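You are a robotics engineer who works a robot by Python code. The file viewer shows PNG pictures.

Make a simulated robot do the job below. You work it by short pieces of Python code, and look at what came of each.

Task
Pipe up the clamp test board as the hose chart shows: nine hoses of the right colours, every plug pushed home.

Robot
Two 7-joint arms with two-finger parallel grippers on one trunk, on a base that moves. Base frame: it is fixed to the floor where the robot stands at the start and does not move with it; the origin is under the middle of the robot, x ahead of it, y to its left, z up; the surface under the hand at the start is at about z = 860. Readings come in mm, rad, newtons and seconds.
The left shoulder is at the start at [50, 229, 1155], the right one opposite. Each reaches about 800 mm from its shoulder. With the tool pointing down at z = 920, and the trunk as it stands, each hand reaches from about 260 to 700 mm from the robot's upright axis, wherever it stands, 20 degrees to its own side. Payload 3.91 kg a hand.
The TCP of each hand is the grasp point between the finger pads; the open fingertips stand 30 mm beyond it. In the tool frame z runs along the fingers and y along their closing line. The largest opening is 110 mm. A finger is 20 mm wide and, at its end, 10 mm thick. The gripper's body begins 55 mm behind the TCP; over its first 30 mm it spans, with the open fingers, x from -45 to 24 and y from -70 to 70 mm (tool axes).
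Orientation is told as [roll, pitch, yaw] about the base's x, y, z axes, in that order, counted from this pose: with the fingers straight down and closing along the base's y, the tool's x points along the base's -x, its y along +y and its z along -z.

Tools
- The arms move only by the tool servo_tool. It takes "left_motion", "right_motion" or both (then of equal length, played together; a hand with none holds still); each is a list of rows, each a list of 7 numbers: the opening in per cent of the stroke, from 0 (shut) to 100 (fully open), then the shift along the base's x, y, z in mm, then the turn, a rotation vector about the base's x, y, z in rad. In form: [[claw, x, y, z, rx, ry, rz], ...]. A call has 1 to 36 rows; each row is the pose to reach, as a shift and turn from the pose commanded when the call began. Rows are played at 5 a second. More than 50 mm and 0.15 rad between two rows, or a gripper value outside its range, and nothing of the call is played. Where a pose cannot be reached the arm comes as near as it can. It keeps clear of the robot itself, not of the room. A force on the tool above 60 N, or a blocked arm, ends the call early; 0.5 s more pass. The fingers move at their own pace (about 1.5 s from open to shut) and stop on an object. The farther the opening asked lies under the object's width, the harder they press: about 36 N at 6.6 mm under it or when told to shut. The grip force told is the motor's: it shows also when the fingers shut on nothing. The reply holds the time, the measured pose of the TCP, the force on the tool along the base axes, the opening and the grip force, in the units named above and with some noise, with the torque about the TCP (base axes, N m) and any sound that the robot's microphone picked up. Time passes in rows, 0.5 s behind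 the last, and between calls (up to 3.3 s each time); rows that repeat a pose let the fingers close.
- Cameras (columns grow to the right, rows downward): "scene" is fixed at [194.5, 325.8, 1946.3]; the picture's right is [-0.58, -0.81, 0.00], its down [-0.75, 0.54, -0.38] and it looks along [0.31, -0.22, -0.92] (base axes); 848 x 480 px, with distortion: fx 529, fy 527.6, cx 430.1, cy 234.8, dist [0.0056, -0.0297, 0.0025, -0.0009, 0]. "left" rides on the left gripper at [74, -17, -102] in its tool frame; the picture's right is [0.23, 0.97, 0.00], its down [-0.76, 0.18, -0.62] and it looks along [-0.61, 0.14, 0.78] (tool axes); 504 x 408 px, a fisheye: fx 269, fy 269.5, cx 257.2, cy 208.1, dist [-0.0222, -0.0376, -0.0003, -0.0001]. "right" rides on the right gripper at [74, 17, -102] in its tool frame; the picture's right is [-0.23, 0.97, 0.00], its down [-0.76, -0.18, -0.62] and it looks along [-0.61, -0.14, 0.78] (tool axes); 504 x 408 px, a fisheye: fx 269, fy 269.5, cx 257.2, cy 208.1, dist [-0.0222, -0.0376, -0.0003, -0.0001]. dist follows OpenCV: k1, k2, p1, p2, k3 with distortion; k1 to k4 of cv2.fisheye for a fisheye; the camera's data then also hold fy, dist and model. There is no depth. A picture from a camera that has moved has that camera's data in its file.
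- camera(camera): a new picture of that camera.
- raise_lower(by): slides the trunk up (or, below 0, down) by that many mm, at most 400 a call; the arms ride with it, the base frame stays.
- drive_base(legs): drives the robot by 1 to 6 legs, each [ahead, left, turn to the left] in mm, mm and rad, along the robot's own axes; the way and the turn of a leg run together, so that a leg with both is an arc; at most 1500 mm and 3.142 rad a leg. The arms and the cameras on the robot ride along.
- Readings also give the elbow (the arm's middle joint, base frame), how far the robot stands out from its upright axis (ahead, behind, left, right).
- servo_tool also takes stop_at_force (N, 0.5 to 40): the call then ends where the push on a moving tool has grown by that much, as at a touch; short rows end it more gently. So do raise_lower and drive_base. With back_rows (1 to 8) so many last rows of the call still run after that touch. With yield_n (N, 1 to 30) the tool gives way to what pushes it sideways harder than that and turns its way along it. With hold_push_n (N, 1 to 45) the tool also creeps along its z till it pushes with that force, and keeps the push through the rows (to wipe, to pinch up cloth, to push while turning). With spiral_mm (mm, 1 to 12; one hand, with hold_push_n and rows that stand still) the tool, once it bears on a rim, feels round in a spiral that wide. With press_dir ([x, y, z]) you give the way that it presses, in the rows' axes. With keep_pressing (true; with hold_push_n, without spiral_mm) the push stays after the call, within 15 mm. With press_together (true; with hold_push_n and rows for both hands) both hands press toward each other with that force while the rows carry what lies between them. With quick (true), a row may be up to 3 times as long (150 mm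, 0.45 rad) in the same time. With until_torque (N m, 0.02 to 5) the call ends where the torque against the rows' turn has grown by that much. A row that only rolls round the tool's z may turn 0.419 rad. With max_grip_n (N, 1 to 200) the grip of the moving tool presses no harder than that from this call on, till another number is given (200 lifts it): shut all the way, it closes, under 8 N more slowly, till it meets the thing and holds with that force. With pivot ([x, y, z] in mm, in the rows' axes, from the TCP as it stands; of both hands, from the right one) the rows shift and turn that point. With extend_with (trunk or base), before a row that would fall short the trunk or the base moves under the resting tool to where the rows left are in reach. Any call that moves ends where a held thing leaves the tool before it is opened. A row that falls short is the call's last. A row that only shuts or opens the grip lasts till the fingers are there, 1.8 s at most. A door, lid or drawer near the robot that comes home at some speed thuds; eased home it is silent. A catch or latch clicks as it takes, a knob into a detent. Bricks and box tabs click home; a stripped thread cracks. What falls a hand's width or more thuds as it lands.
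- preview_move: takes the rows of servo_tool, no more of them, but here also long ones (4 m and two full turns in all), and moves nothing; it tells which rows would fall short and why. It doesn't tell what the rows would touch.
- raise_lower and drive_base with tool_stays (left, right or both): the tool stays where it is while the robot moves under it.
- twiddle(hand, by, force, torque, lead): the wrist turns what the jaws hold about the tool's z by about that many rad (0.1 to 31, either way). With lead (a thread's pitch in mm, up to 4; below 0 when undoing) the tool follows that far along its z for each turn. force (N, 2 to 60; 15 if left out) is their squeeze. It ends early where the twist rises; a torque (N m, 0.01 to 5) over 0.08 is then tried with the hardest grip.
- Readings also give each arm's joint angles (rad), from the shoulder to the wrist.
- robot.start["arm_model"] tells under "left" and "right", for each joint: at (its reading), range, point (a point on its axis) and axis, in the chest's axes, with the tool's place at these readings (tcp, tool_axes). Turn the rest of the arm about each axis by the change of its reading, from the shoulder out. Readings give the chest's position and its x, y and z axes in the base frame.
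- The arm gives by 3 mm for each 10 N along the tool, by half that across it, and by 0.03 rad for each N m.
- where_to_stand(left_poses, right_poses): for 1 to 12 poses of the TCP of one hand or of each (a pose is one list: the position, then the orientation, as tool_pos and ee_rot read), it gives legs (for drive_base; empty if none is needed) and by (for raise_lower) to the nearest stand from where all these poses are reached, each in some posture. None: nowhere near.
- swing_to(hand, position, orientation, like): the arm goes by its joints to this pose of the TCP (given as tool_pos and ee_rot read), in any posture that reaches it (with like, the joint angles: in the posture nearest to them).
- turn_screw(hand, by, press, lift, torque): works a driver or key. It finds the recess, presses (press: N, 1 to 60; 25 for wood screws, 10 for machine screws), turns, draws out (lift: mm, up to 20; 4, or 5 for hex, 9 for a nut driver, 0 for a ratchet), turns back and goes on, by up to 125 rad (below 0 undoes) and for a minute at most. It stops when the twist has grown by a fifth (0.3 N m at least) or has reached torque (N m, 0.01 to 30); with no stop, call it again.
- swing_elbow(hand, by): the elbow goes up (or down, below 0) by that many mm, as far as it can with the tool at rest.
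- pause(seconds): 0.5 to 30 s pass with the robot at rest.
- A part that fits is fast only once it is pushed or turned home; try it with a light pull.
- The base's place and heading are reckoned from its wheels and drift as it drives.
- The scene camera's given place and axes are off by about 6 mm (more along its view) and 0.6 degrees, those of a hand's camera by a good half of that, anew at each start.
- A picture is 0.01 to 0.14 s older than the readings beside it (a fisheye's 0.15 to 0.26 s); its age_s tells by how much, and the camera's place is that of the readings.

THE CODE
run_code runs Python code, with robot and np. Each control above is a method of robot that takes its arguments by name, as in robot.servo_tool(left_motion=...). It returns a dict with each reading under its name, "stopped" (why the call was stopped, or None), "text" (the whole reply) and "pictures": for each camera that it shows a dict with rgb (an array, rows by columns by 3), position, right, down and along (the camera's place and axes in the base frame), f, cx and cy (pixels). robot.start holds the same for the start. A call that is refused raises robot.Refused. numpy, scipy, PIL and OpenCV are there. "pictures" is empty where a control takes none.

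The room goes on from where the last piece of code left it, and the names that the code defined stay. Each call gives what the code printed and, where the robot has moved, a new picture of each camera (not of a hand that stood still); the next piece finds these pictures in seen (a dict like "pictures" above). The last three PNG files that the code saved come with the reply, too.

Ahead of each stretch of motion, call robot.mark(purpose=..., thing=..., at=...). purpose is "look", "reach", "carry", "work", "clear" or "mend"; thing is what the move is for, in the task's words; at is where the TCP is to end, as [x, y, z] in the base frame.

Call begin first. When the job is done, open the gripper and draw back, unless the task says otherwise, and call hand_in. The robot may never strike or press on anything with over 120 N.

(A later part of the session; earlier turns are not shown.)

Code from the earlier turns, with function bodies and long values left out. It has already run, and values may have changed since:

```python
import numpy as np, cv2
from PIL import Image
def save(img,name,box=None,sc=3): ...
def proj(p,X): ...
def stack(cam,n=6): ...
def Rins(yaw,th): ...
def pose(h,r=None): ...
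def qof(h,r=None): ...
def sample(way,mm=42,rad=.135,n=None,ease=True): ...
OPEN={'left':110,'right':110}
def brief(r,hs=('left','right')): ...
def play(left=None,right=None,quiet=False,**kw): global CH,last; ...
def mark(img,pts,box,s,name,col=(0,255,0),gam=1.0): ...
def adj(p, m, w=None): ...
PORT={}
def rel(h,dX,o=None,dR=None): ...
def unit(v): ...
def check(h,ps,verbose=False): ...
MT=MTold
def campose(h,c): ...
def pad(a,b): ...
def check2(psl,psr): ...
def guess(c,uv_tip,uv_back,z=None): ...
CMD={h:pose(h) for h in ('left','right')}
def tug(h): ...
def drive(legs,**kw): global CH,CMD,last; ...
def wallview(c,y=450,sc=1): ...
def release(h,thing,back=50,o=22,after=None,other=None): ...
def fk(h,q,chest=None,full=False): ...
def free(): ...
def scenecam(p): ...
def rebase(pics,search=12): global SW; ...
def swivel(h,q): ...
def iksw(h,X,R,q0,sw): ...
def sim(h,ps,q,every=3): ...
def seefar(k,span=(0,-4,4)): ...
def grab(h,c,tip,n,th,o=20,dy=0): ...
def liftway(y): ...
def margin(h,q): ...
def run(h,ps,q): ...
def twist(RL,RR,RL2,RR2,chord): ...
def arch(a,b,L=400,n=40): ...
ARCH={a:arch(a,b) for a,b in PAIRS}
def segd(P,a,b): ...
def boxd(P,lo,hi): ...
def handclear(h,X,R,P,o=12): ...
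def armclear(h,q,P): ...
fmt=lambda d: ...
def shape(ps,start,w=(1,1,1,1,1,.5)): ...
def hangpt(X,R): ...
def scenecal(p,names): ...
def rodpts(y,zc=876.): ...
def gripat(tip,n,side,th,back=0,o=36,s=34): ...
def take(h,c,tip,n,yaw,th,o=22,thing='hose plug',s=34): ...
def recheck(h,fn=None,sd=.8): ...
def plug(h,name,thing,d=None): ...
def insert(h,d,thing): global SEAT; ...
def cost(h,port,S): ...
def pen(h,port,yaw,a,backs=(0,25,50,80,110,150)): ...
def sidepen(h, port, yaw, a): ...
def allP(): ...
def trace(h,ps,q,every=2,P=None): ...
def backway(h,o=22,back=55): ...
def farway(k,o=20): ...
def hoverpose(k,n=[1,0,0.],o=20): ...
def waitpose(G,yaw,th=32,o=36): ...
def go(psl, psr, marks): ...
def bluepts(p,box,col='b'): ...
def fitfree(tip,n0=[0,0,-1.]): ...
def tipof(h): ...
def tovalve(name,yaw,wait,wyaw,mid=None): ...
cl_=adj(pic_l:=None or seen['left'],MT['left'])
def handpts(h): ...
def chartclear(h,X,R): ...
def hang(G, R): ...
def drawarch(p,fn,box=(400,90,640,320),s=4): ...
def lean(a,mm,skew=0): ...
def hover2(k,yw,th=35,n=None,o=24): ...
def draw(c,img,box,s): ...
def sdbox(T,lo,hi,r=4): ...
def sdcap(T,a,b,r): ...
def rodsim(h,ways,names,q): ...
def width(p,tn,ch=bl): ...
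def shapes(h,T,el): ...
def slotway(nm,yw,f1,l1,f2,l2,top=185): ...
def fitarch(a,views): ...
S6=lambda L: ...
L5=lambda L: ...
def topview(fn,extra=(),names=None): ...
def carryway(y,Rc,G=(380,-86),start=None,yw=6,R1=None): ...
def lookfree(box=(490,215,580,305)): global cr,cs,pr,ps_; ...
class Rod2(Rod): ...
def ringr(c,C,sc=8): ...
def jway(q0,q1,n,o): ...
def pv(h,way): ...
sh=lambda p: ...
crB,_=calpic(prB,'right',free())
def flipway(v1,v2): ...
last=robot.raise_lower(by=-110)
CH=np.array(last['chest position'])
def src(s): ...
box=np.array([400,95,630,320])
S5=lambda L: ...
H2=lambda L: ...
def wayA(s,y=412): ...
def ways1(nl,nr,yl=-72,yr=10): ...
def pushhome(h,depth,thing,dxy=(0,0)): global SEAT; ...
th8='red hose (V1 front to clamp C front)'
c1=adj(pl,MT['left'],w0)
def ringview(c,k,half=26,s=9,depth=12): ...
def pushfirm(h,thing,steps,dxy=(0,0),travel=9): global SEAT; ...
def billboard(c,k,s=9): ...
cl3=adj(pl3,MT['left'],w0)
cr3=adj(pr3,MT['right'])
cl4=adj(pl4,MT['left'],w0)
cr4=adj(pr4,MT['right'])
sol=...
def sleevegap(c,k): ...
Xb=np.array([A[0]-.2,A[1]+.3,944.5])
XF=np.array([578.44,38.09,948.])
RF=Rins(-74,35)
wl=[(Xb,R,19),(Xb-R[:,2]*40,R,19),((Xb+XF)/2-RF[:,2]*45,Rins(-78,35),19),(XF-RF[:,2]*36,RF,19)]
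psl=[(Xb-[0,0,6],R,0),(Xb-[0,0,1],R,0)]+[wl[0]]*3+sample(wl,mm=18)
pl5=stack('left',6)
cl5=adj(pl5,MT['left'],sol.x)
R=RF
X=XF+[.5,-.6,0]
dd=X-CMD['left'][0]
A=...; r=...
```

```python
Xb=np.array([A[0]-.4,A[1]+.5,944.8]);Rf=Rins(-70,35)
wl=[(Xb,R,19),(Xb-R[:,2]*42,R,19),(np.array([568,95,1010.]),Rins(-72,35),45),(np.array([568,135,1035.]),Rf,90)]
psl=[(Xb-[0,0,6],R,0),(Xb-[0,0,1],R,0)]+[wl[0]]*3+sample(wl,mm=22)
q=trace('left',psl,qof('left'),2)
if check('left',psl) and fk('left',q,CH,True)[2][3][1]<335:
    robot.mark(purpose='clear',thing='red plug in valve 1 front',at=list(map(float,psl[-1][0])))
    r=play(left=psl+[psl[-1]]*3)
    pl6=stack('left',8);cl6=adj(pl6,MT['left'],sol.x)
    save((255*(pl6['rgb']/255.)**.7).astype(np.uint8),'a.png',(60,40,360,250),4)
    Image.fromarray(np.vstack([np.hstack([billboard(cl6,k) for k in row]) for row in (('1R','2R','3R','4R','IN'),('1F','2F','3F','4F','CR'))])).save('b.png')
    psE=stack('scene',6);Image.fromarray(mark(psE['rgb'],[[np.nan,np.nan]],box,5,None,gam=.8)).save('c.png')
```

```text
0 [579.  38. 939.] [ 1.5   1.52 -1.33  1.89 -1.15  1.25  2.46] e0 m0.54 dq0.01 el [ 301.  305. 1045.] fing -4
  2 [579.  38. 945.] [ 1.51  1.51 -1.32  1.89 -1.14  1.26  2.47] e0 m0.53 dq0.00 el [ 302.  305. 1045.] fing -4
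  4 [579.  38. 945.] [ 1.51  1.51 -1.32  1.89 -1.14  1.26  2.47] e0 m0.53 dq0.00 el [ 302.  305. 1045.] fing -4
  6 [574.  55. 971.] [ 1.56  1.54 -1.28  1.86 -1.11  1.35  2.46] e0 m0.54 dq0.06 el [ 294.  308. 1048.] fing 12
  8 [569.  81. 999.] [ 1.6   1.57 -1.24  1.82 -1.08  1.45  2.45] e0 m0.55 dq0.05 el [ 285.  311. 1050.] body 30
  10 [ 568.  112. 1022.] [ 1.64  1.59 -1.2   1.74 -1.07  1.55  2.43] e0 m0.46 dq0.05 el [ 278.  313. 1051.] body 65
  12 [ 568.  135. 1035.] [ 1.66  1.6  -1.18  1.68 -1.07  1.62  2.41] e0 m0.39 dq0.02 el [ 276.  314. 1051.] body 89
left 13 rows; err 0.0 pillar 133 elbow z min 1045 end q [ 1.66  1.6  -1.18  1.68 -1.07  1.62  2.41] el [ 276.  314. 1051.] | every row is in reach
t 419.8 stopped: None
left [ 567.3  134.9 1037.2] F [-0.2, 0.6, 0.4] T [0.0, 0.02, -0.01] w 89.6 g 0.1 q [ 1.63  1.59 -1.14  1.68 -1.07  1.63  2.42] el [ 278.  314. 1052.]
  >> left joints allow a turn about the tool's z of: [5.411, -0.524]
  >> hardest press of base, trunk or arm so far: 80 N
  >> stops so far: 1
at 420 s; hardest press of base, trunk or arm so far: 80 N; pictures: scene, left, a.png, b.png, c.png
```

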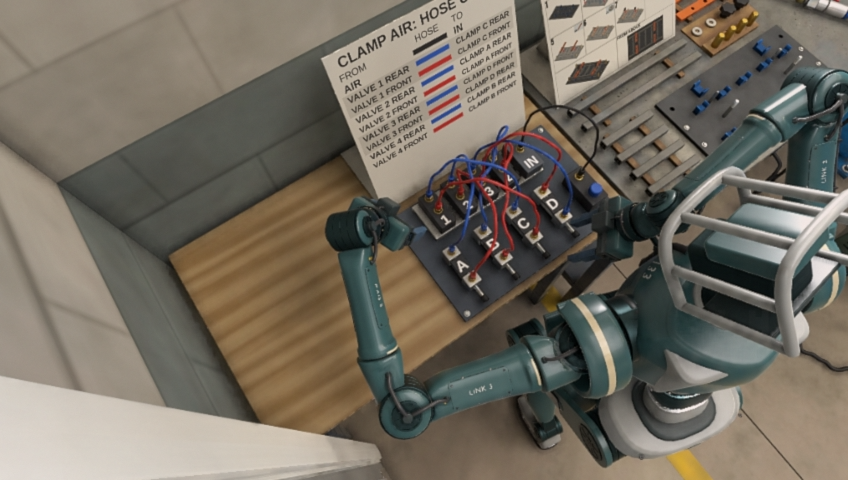

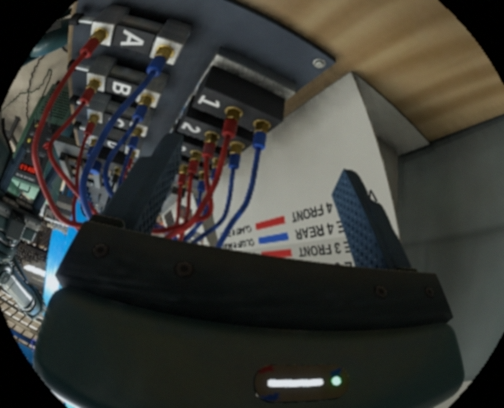

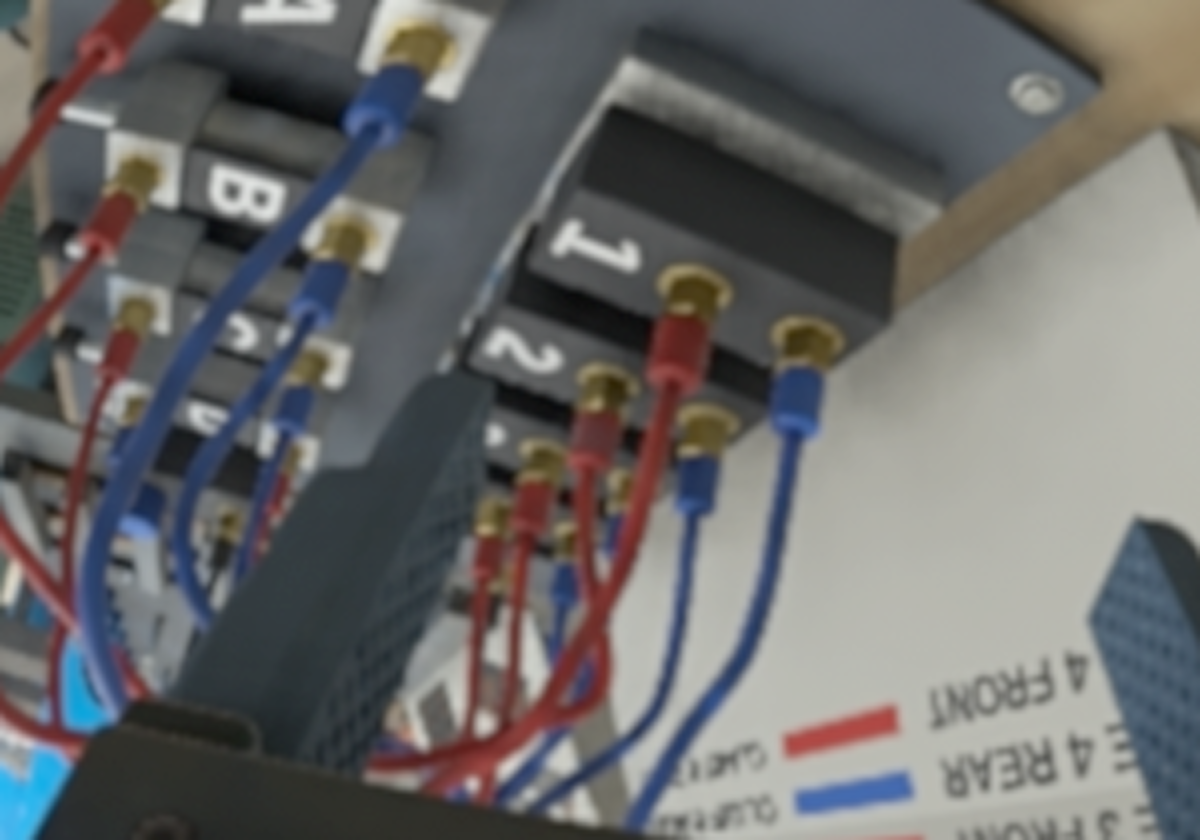

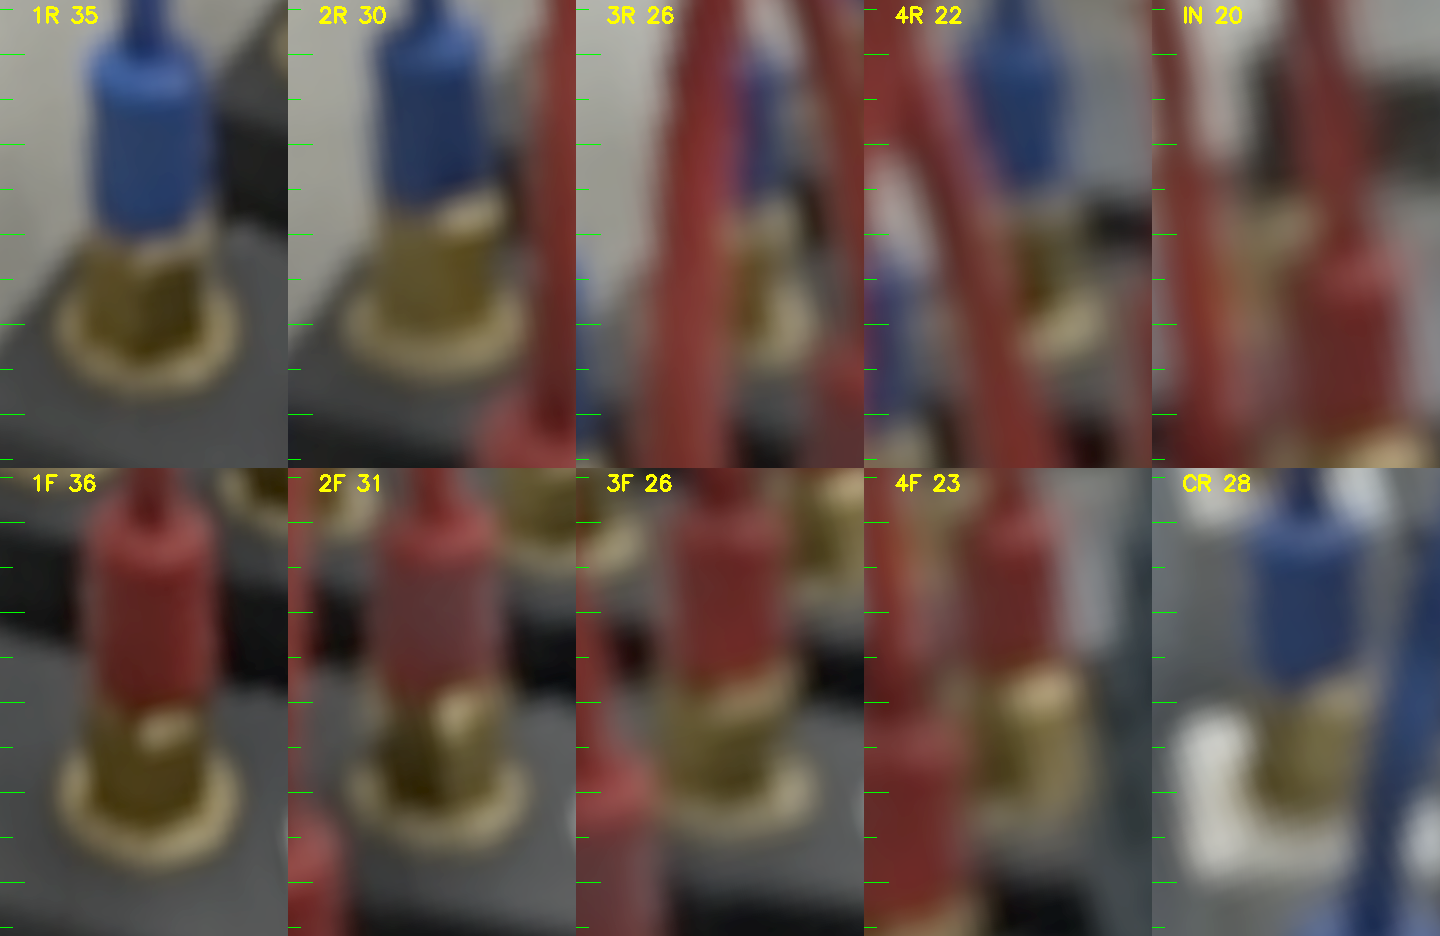

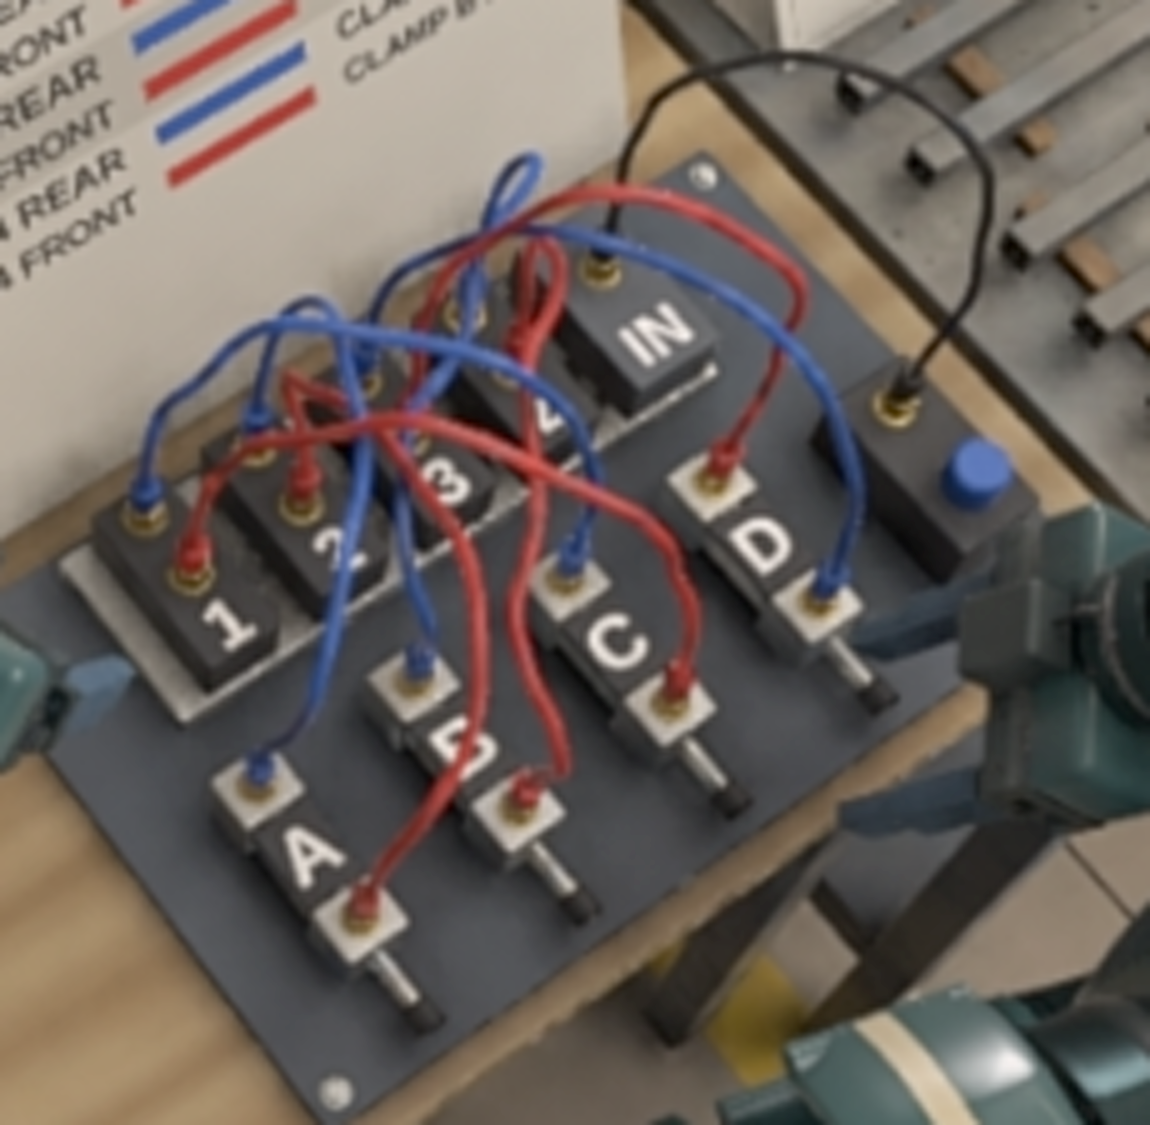

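```python
pr6=stack('right',8);cr6=adj(pr6,MT['right'])
rows=[[(crB,'2R'),(crB,'3R'),(crB,'4R'),(crB,'2F'),(crB,'3F')],[(cr6,'2R'),(cr6,'1R'),(cr6,'4R'),(cr6,'2F'),(cr6,'1F')]]
Image.fromarray(np.vstack([np.hstack([billboard(c_,k) for c_,k in row]) for row in rows])).save('a.png')
save((255*(pr6['rgb']/255.)**.7).astype(np.uint8),'b.png',(80,150,320,280),6)
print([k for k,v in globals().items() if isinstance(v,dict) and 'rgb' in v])
```

```text
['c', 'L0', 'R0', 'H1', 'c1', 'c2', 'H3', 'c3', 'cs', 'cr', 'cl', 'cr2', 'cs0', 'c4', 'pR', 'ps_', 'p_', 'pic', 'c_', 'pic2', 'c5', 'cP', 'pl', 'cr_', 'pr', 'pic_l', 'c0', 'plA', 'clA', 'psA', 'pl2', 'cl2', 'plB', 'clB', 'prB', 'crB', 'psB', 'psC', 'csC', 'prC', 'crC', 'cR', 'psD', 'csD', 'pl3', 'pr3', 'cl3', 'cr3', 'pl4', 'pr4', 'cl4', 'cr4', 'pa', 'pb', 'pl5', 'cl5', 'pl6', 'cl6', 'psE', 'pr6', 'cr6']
at 420 s; hardest press of base, trunk or arm so far: 80 N; pictures: a.png, b.png
```

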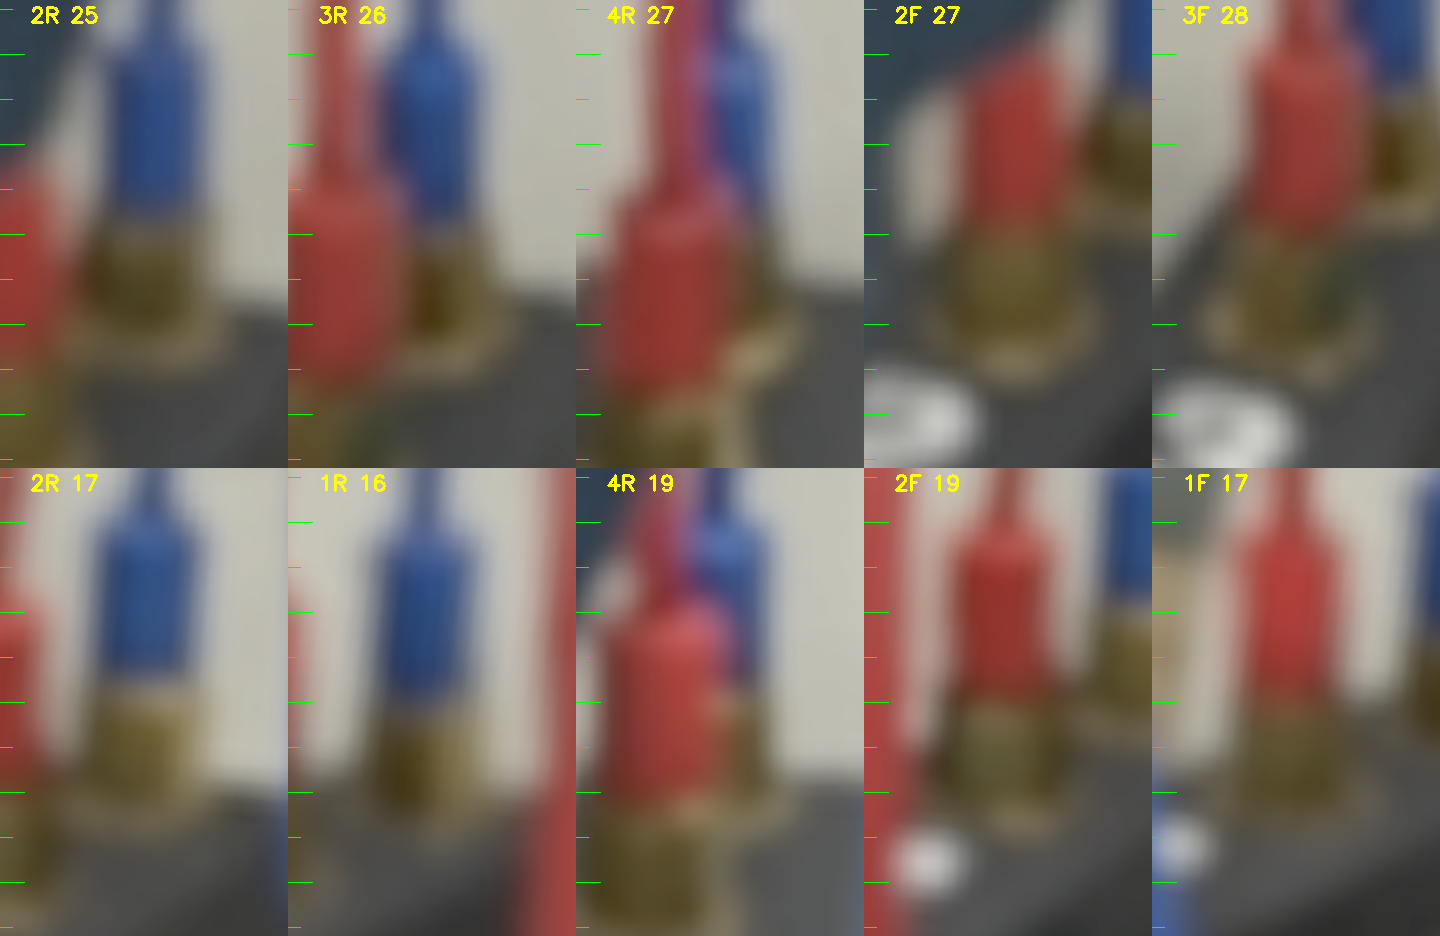

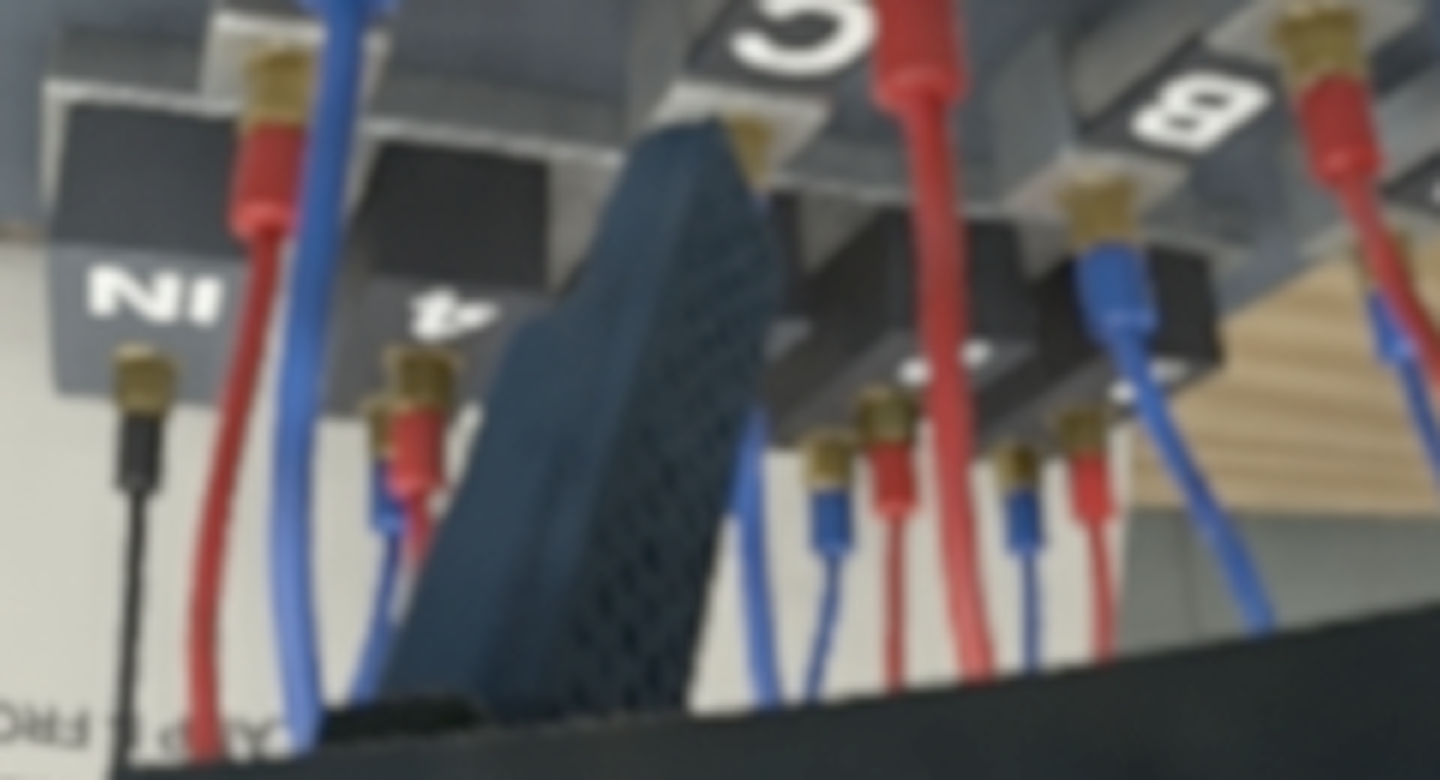

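```python
cams={k:v for k,v in globals().items() if isinstance(v,dict) and 'rgb' in v and v.get('model')=='fisheye' and (k.startswith('c') or k in('pic_l','pic2','pR'))}
for k,v in cams.items():
    out=[]
    for nm in ('2R','3R','4R','IN','BR'):
        d=np.linalg.norm(v['position']-PORT[nm]);uv=proj(v,PORT[nm])
        if d<290 and 0<uv[0]<504 and 0<uv[1]<240: out.append('%s %.0f'%(nm,d))
    print(k,v['position'].round(),out)
```

```text
c [ 743.  408. 1036.] []
c1 [ 529.  141. 1016.] ['2R 231', '3R 281', 'BR 219']
c2 [743. 225. 997.] []
c3 [749. 221. 992.] []
cr [ 292. -161. 1006.] ['BR 261']
cl [ 527.  141. 1013.] ['2R 230', '3R 280', 'BR 217']
cr2 [209.  17. 962.] []
c4 [ 580.  169. 1023.] ['2R 243', 'BR 258']
pR [366.  -6. 998.] ['2R 270', '3R 284', 'BR 166']
c_ [ 425.  -23. 1210.] []
pic2 [ 414.  151. 1008.] []
c5 [613. 154. 993.] []
cP [ 382. -383. 1247.] []
cr_ [ 329. -355. 1072.] []
pic_l [ 494. -102.  995.] ['2R 162', '3R 150', '4R 162', 'IN 185']
c0 [ 527.  141. 1013.] ['2R 230', '3R 280', 'BR 217']
clA [ 425.  -23. 1210.] []
cl2 [ 427.   62. 1287.] []
clB [ 442.   25. 1222.] []
crB [ 248. -217. 1101.] []
crC [ 248. -218.  992.] []
cR [ 248. -216.  991.] []
cl3 [530. 141. 993.] ['2R 221', '3R 273', 'BR 208']
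cr3 [ 292. -159.  983.] ['BR 250']
cl4 [ 581.  169. 1025.] ['2R 245', 'BR 260']
cr4 [ 240. -227. 1040.] []
cl5 [ 521.  162. 1023.] ['2R 254', 'BR 239']
cl6 [ 509.  236. 1082.] []
cr6 [ 241. -226. 1040.] []
at 420 s; hardest press of base, trunk or arm so far: 80 N; pictures: none, as the robot has not moved
```

```python
cq=adj(pic_l,MT['left'])
save((255*(pic_l['rgb']/255.)**.7).astype(np.uint8),'a.png',(60,40,460,250),3)
Image.fromarray(np.vstack([np.hstack([billboard(cq,k) for k in ('2R','2F','3R','4R','4F')]),np.hstack([billboard(cq,'IN'),billboard(cl4,'BR'),billboard(cl4,'AR'),billboard(c1,'2R'),billboard(cl4,'CR')])])).save('b.png')
```

```text
at 420 s; hardest press of base, trunk or arm so far: 80 N; pictures: a.png, b.png
```

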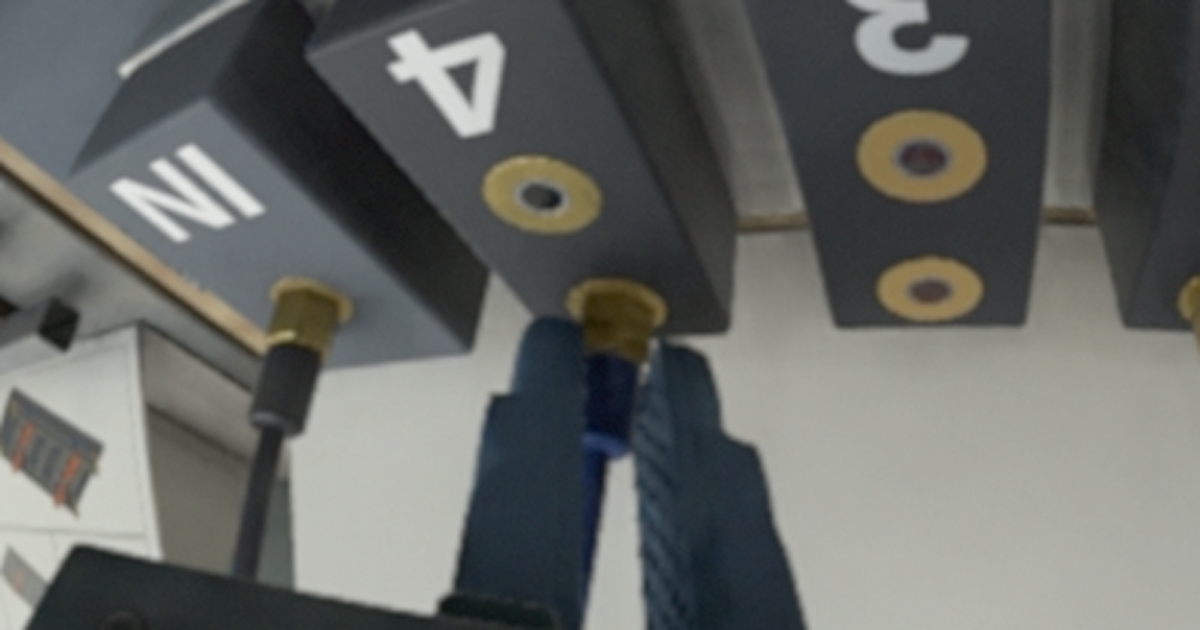

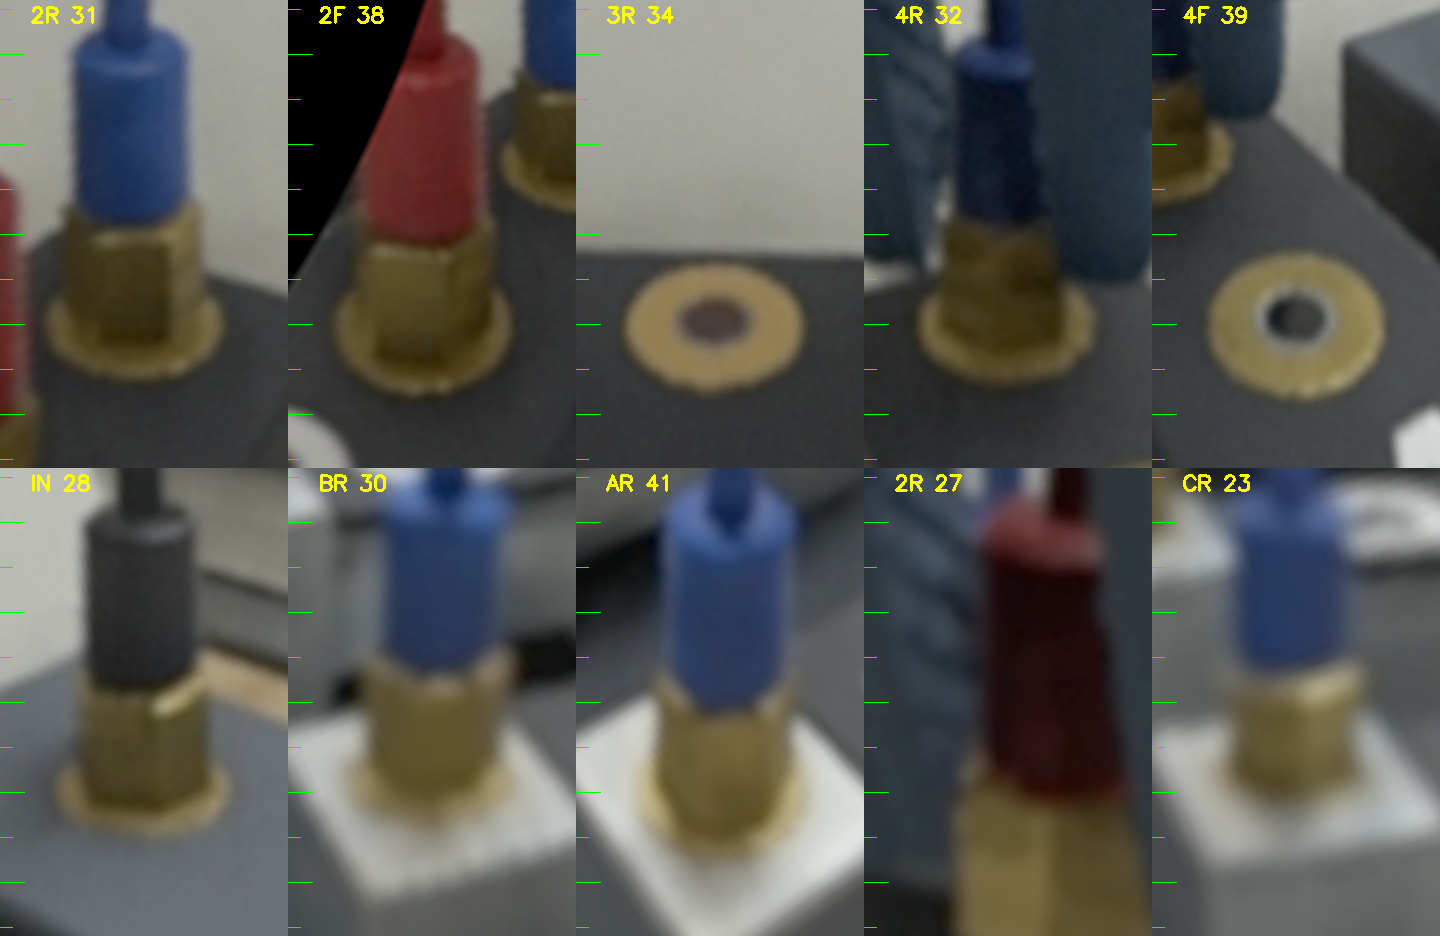

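```python
t_=robot.preview_move(right_motion=[[100,0,0,0,0,0,0]])['text'];print(t_)
if 'every row' in t_:
    robot.mark(purpose='clear',thing=th8,at=list(map(float,last['right_tool_pos'])))
    last=robot.servo_tool(right_motion=[[100,0,0,0,0,0,0]]);OPEN['right']=100;CMD['right']=pose('right');brief(last,('right',))
    pr7=stack('right',8);cr7=adj(pr7,MT['right'])
    Image.fromarray(np.vstack([np.hstack([billboard(cr7,k) for k in row]) for row in (('4R','3R','2R','1R','IN'),('4F','3F','2F','1F','CR'),('AIR','DF','CF','BF','BR'))])).save('a.png')
    save((255*(pr7['rgb']/255.)**.7).astype(np.uint8),'b.png',(80,150,320,280),6)
```

```text
every row is in reach
t 420.8 stopped: None
right [ 337.  -155.1  994.2] F [-0.4, -0.1, 0.4] T [-0.01, 0.0, -0.02] w 109.5 g 0.1 q [ 2.37  0.14 -1.65  2.23 -1.45  0.86 -1.96] el [ 271. -504. 1264.]
  >> right joints allow a turn about the tool's z of: [0.0, -1.047]
  >> hardest press of base, trunk or arm so far: 80 N
  >> stops so far: 1
at 421 s; hardest press of base, trunk or arm so far: 80 N; pictures: scene, right, a.png, b.png
```

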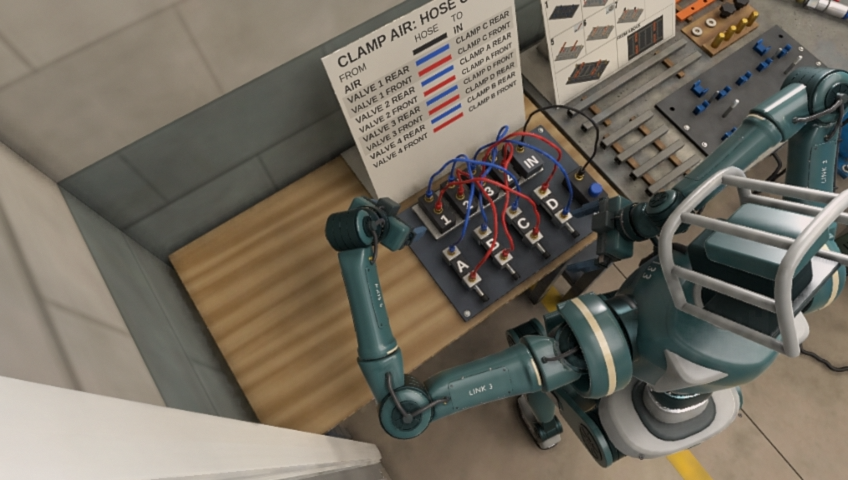

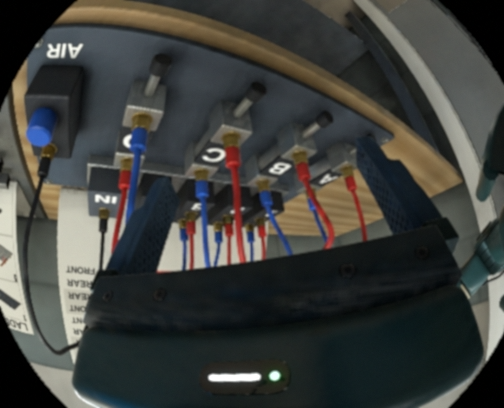

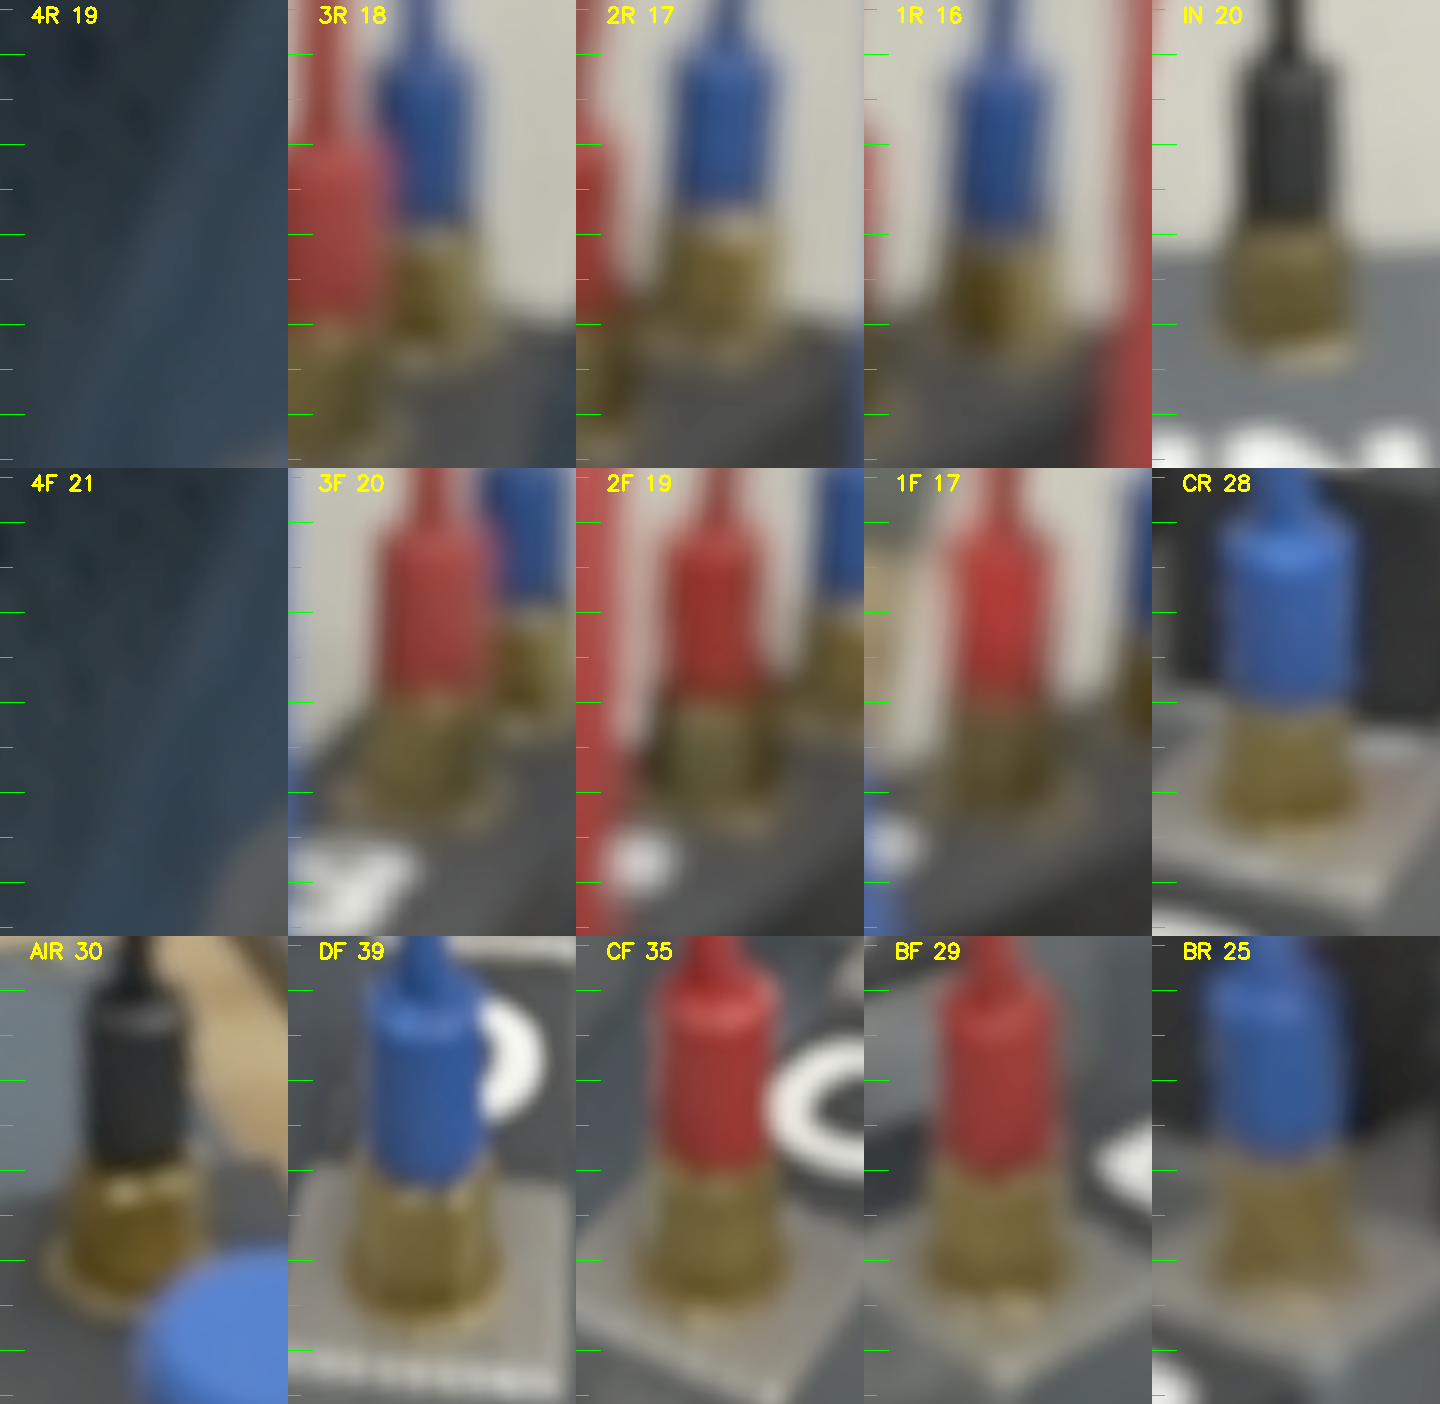

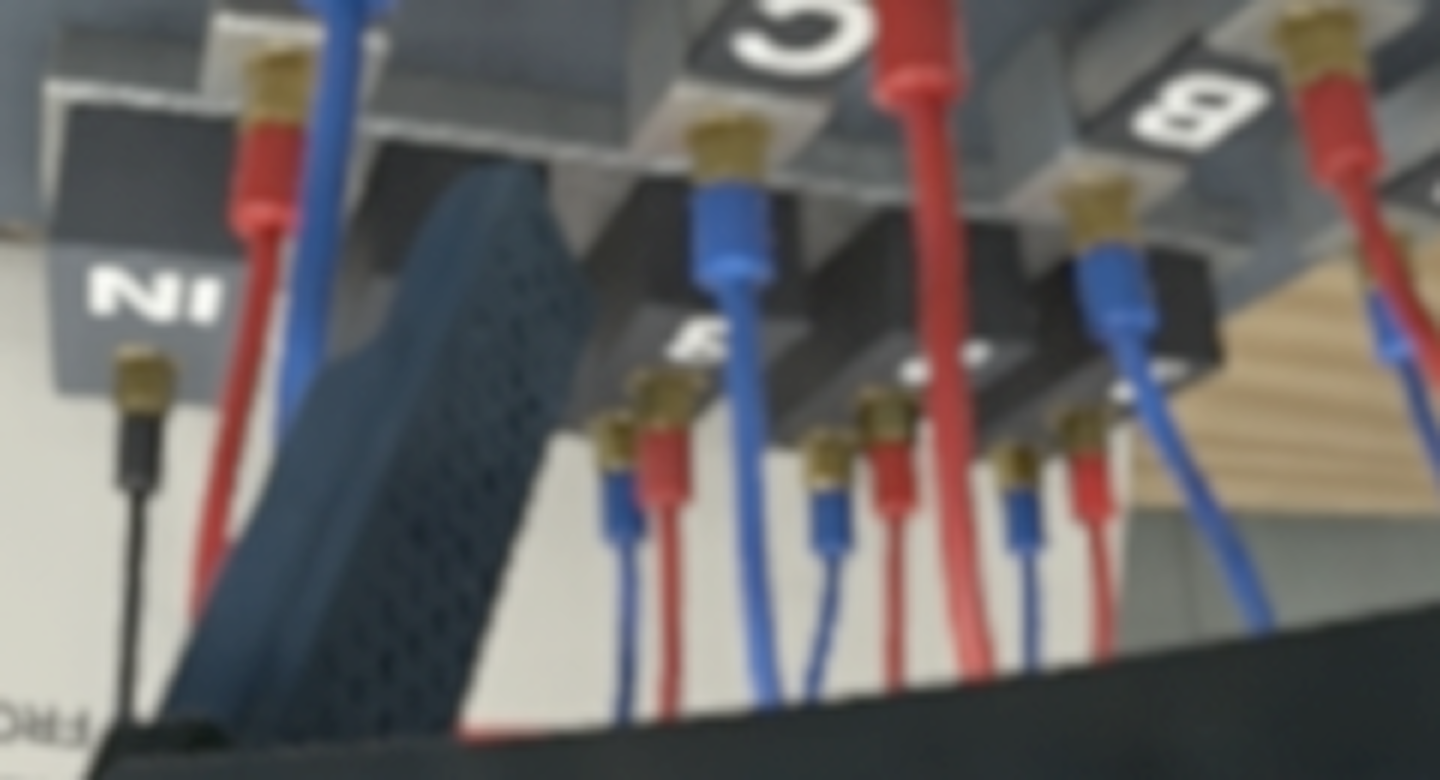

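```python
def prof(c,k,us,s=10):
    P0=PORT[k];v=c['position']-P0;hd=unit([v[0],v[1],0]);u=np.cross([0,0,1.],hd);el=np.arctan2(v[2],np.hypot(v[0],v[1]))
    H=np.arange(-16,40,1/s);X=P0+np.array(us)[None,:,None]*u+H[:,None,None]*np.array([0,0,1.])
    uv=proj(c,X.reshape(-1,3)).reshape(len(H),len(us),2).astype(np.float32)
    return H,cv2.remap(c['rgb'].astype(np.float32),uv[...,0],uv[...,1],cv2.INTER_CUBIC).mean(1),el
def sleeve(c,k):
    H,p,el=prof(c,k,np.arange(-3,3.1,1));blue=k[1]=='R' and k!='DR' or k=='DF'
    if k in('IN','AIR'): f=-(p[:,0]-p[:,2])
    else: f=(p[:,2]-p[:,0]) if blue else (p[:,0]-p[:,1])
    h0=14-6.35*np.tan(el);lo=f[(H>h0-7)&(H<h0-3)].mean();hi=f[(H>h0+6)&(H<h0+10)].mean()
    m=(H>h0-3)&(H<h0+6);return h0+6-np.clip((f[m]-lo)/(hi-lo),-.2,1.2).sum()*.1+6.35*np.tan(el)
for nm,c_ in (('prB',crB),('pr3',cr3),('pr4',cr4),('pr6',cr6),('pr7',cr7),('c1',c1),('pl3',cl3),('pl4',cl4),('pl5',cl5),('pl6',cl6),('pic_l',cq)):
    print(nm,' '.join('%s %.1f'%(k,sleeve(c_,k)) for k in ('1R','1F','2R','2F','3R','3F','4R','4F','IN','AR','BR','CR','AF','BF','CF','DF','DR','AIR') if 0<proj(c_,PORT[k])[0]<504 and 0<proj(c_,PORT[k])[1]<240))
```

```text
prB 1R 15.6 1F 18.6 2R 15.5 2F 14.6 3R 15.1 3F 14.4 4R 17.3 4F 14.4 IN 14.6 AR 14.6 BR 15.6 CR 14.1 AF 21.8 BF 14.1 CF 20.0 DF 15.1 DR 14.5 AIR 15.5
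pr3 1R 12.7 1F 19.3 2F 16.8 3F 14.6 AR 12.0 BR 15.4 CR 18.0 AF 14.1 BF 14.3 CF 12.6 DF 13.9 DR 14.0 AIR 14.5
pr4 1R 14.9 1F 14.5 2R 14.0 2F 13.0 3R 12.4 3F 18.4 4R 16.5 4F 13.3 IN 13.4 AR 14.8 BR 14.4 CR 10.8 AF 18.0 BF 13.0 CF 13.6 DF 13.2 DR 13.2 AIR 13.8
pr6 1R 13.5 1F 14.3 2R 14.9 2F 13.5 3R 14.4 3F 20.2 4R 17.4 4F 13.8 IN 13.5 AR 15.6 BR 14.8 CR 10.6 AF 17.4 BF 14.1 CF 14.5 DF 13.9 DR 13.7 AIR 14.2
pr7 1R 13.3 1F 14.3 2R 15.0 2F 13.4 3R 13.9 3F 13.7 4R 14.9 4F 14.6 IN 13.5 AR 15.5 BR 14.9 CR 13.4 AF 14.4 BF 14.2 CF 14.7 DF 14.0 DR 13.7 AIR 14.3
c1 1R 17.2 1F 20.6 2R 14.1 2F 14.5 3R 19.3 3F 14.1 4R 10.7 4F 14.2 IN 16.8 AR 13.2 BR 14.9 CR 13.6 AF 15.6 BF 14.4 CF 15.4 DF 13.9 DR 13.9 AIR 15.5
pl3 1R 20.3 1F 14.0 2R 18.2 2F 15.4 3R 17.5 3F 16.9 4R 16.8 4F 16.9 IN 16.2 AR 14.8 BR 16.8 CR 15.3 AF 14.3 BF 15.9 CF 17.7 DF 15.5 DR 15.9 AIR 16.4
pl4 1R 19.5 1F 17.7 2R 14.0 2F 10.9 3R 14.5 3F 18.3 4R 18.5 4F 21.2 IN 11.1 AR 14.7 BR 16.9 CR 16.2 AF 15.9 BF 10.1 CF 15.5 DF 16.2 DR 16.7 AIR 17.6
pl5 1R 12.9 1F 15.9 2R 15.8 2F 14.3 3R 17.3 3F 14.2 4R 13.8 4F 14.9 IN 19.7 AR 16.3 BR 17.1 CR 15.5 AF 18.0 BF 17.4 CF 19.1 DF 16.1 DR 15.5 AIR 13.5
pl6 1R 14.2 1F 14.1 2R 16.8 2F 12.7 3R 15.4 3F 14.4 4R 16.6 4F 15.5 IN 15.2 AR 14.2 BR 15.7 CR 14.8 AF 15.5 BF 15.5 CF 15.1 DF 15.2 DR 14.7 AIR 17.2
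pic_l 2R 15.8 2F 14.8 3R 11.0 3F 16.2 4R 14.7 4F 13.6 IN 15.5 AR 17.5 AF 13.3 BF 19.1 DR 17.4 AIR 14.2
at 421 s; hardest press of base, trunk or arm so far: 80 N; pictures: none, as the robot has not moved
```

```python
csE=scenecam(psE)
ARCH['1F']=fitarch('1F',[(csE,S5([(205,495),(235,455),(290,437),(350,428),(400,418),(460,432),(540,470),(620,510),(670,545),(688,600),(692,650)]),.6)])
ARCH['2R']=fitarch('2R',[(csE,S5([(265,360),(290,312),(318,298),(340,335),(358,420),(358,500),(340,580),(322,670),(305,725)]),.6)])
Image.fromarray(draw(cl6,pl6['rgb'],np.array([0,0,330,260]),4)).save('a.png')
Image.fromarray(draw(cl5,pl5['rgb'],np.array([0,0,330,320]),3)).save('b.png')
topview('c.png')
```

```text
1F cost 2.2 [[586.0, 9.0, 977.0], [578.0, -3.0, 1014.0], [556.0, -17.0, 1045.0], [532.0, -40.0, 1067.0], [499.0, -60.0, 1073.0], [467.0, -81.0, 1062.0], [446.0, -104.0, 1036.0], [432.0, -114.0, 1001.0], [422.0, -119.0, 962.0]]
2R cost 0.9 [[626.0, -53.0, 976.0], [620.0, -63.0, 1014.0], [595.0, -59.0, 1045.0], [565.0, -39.0, 1060.0], [529.0, -21.0, 1062.0], [502.0, 8.0, 1061.0], [481.0, 32.0, 1038.0], [475.0, 42.0, 1000.0], [482.0, 44.0, 961.0]]
at 421 s; hardest press of base, trunk or arm so far: 80 N; pictures: a.png, b.png, c.png
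```

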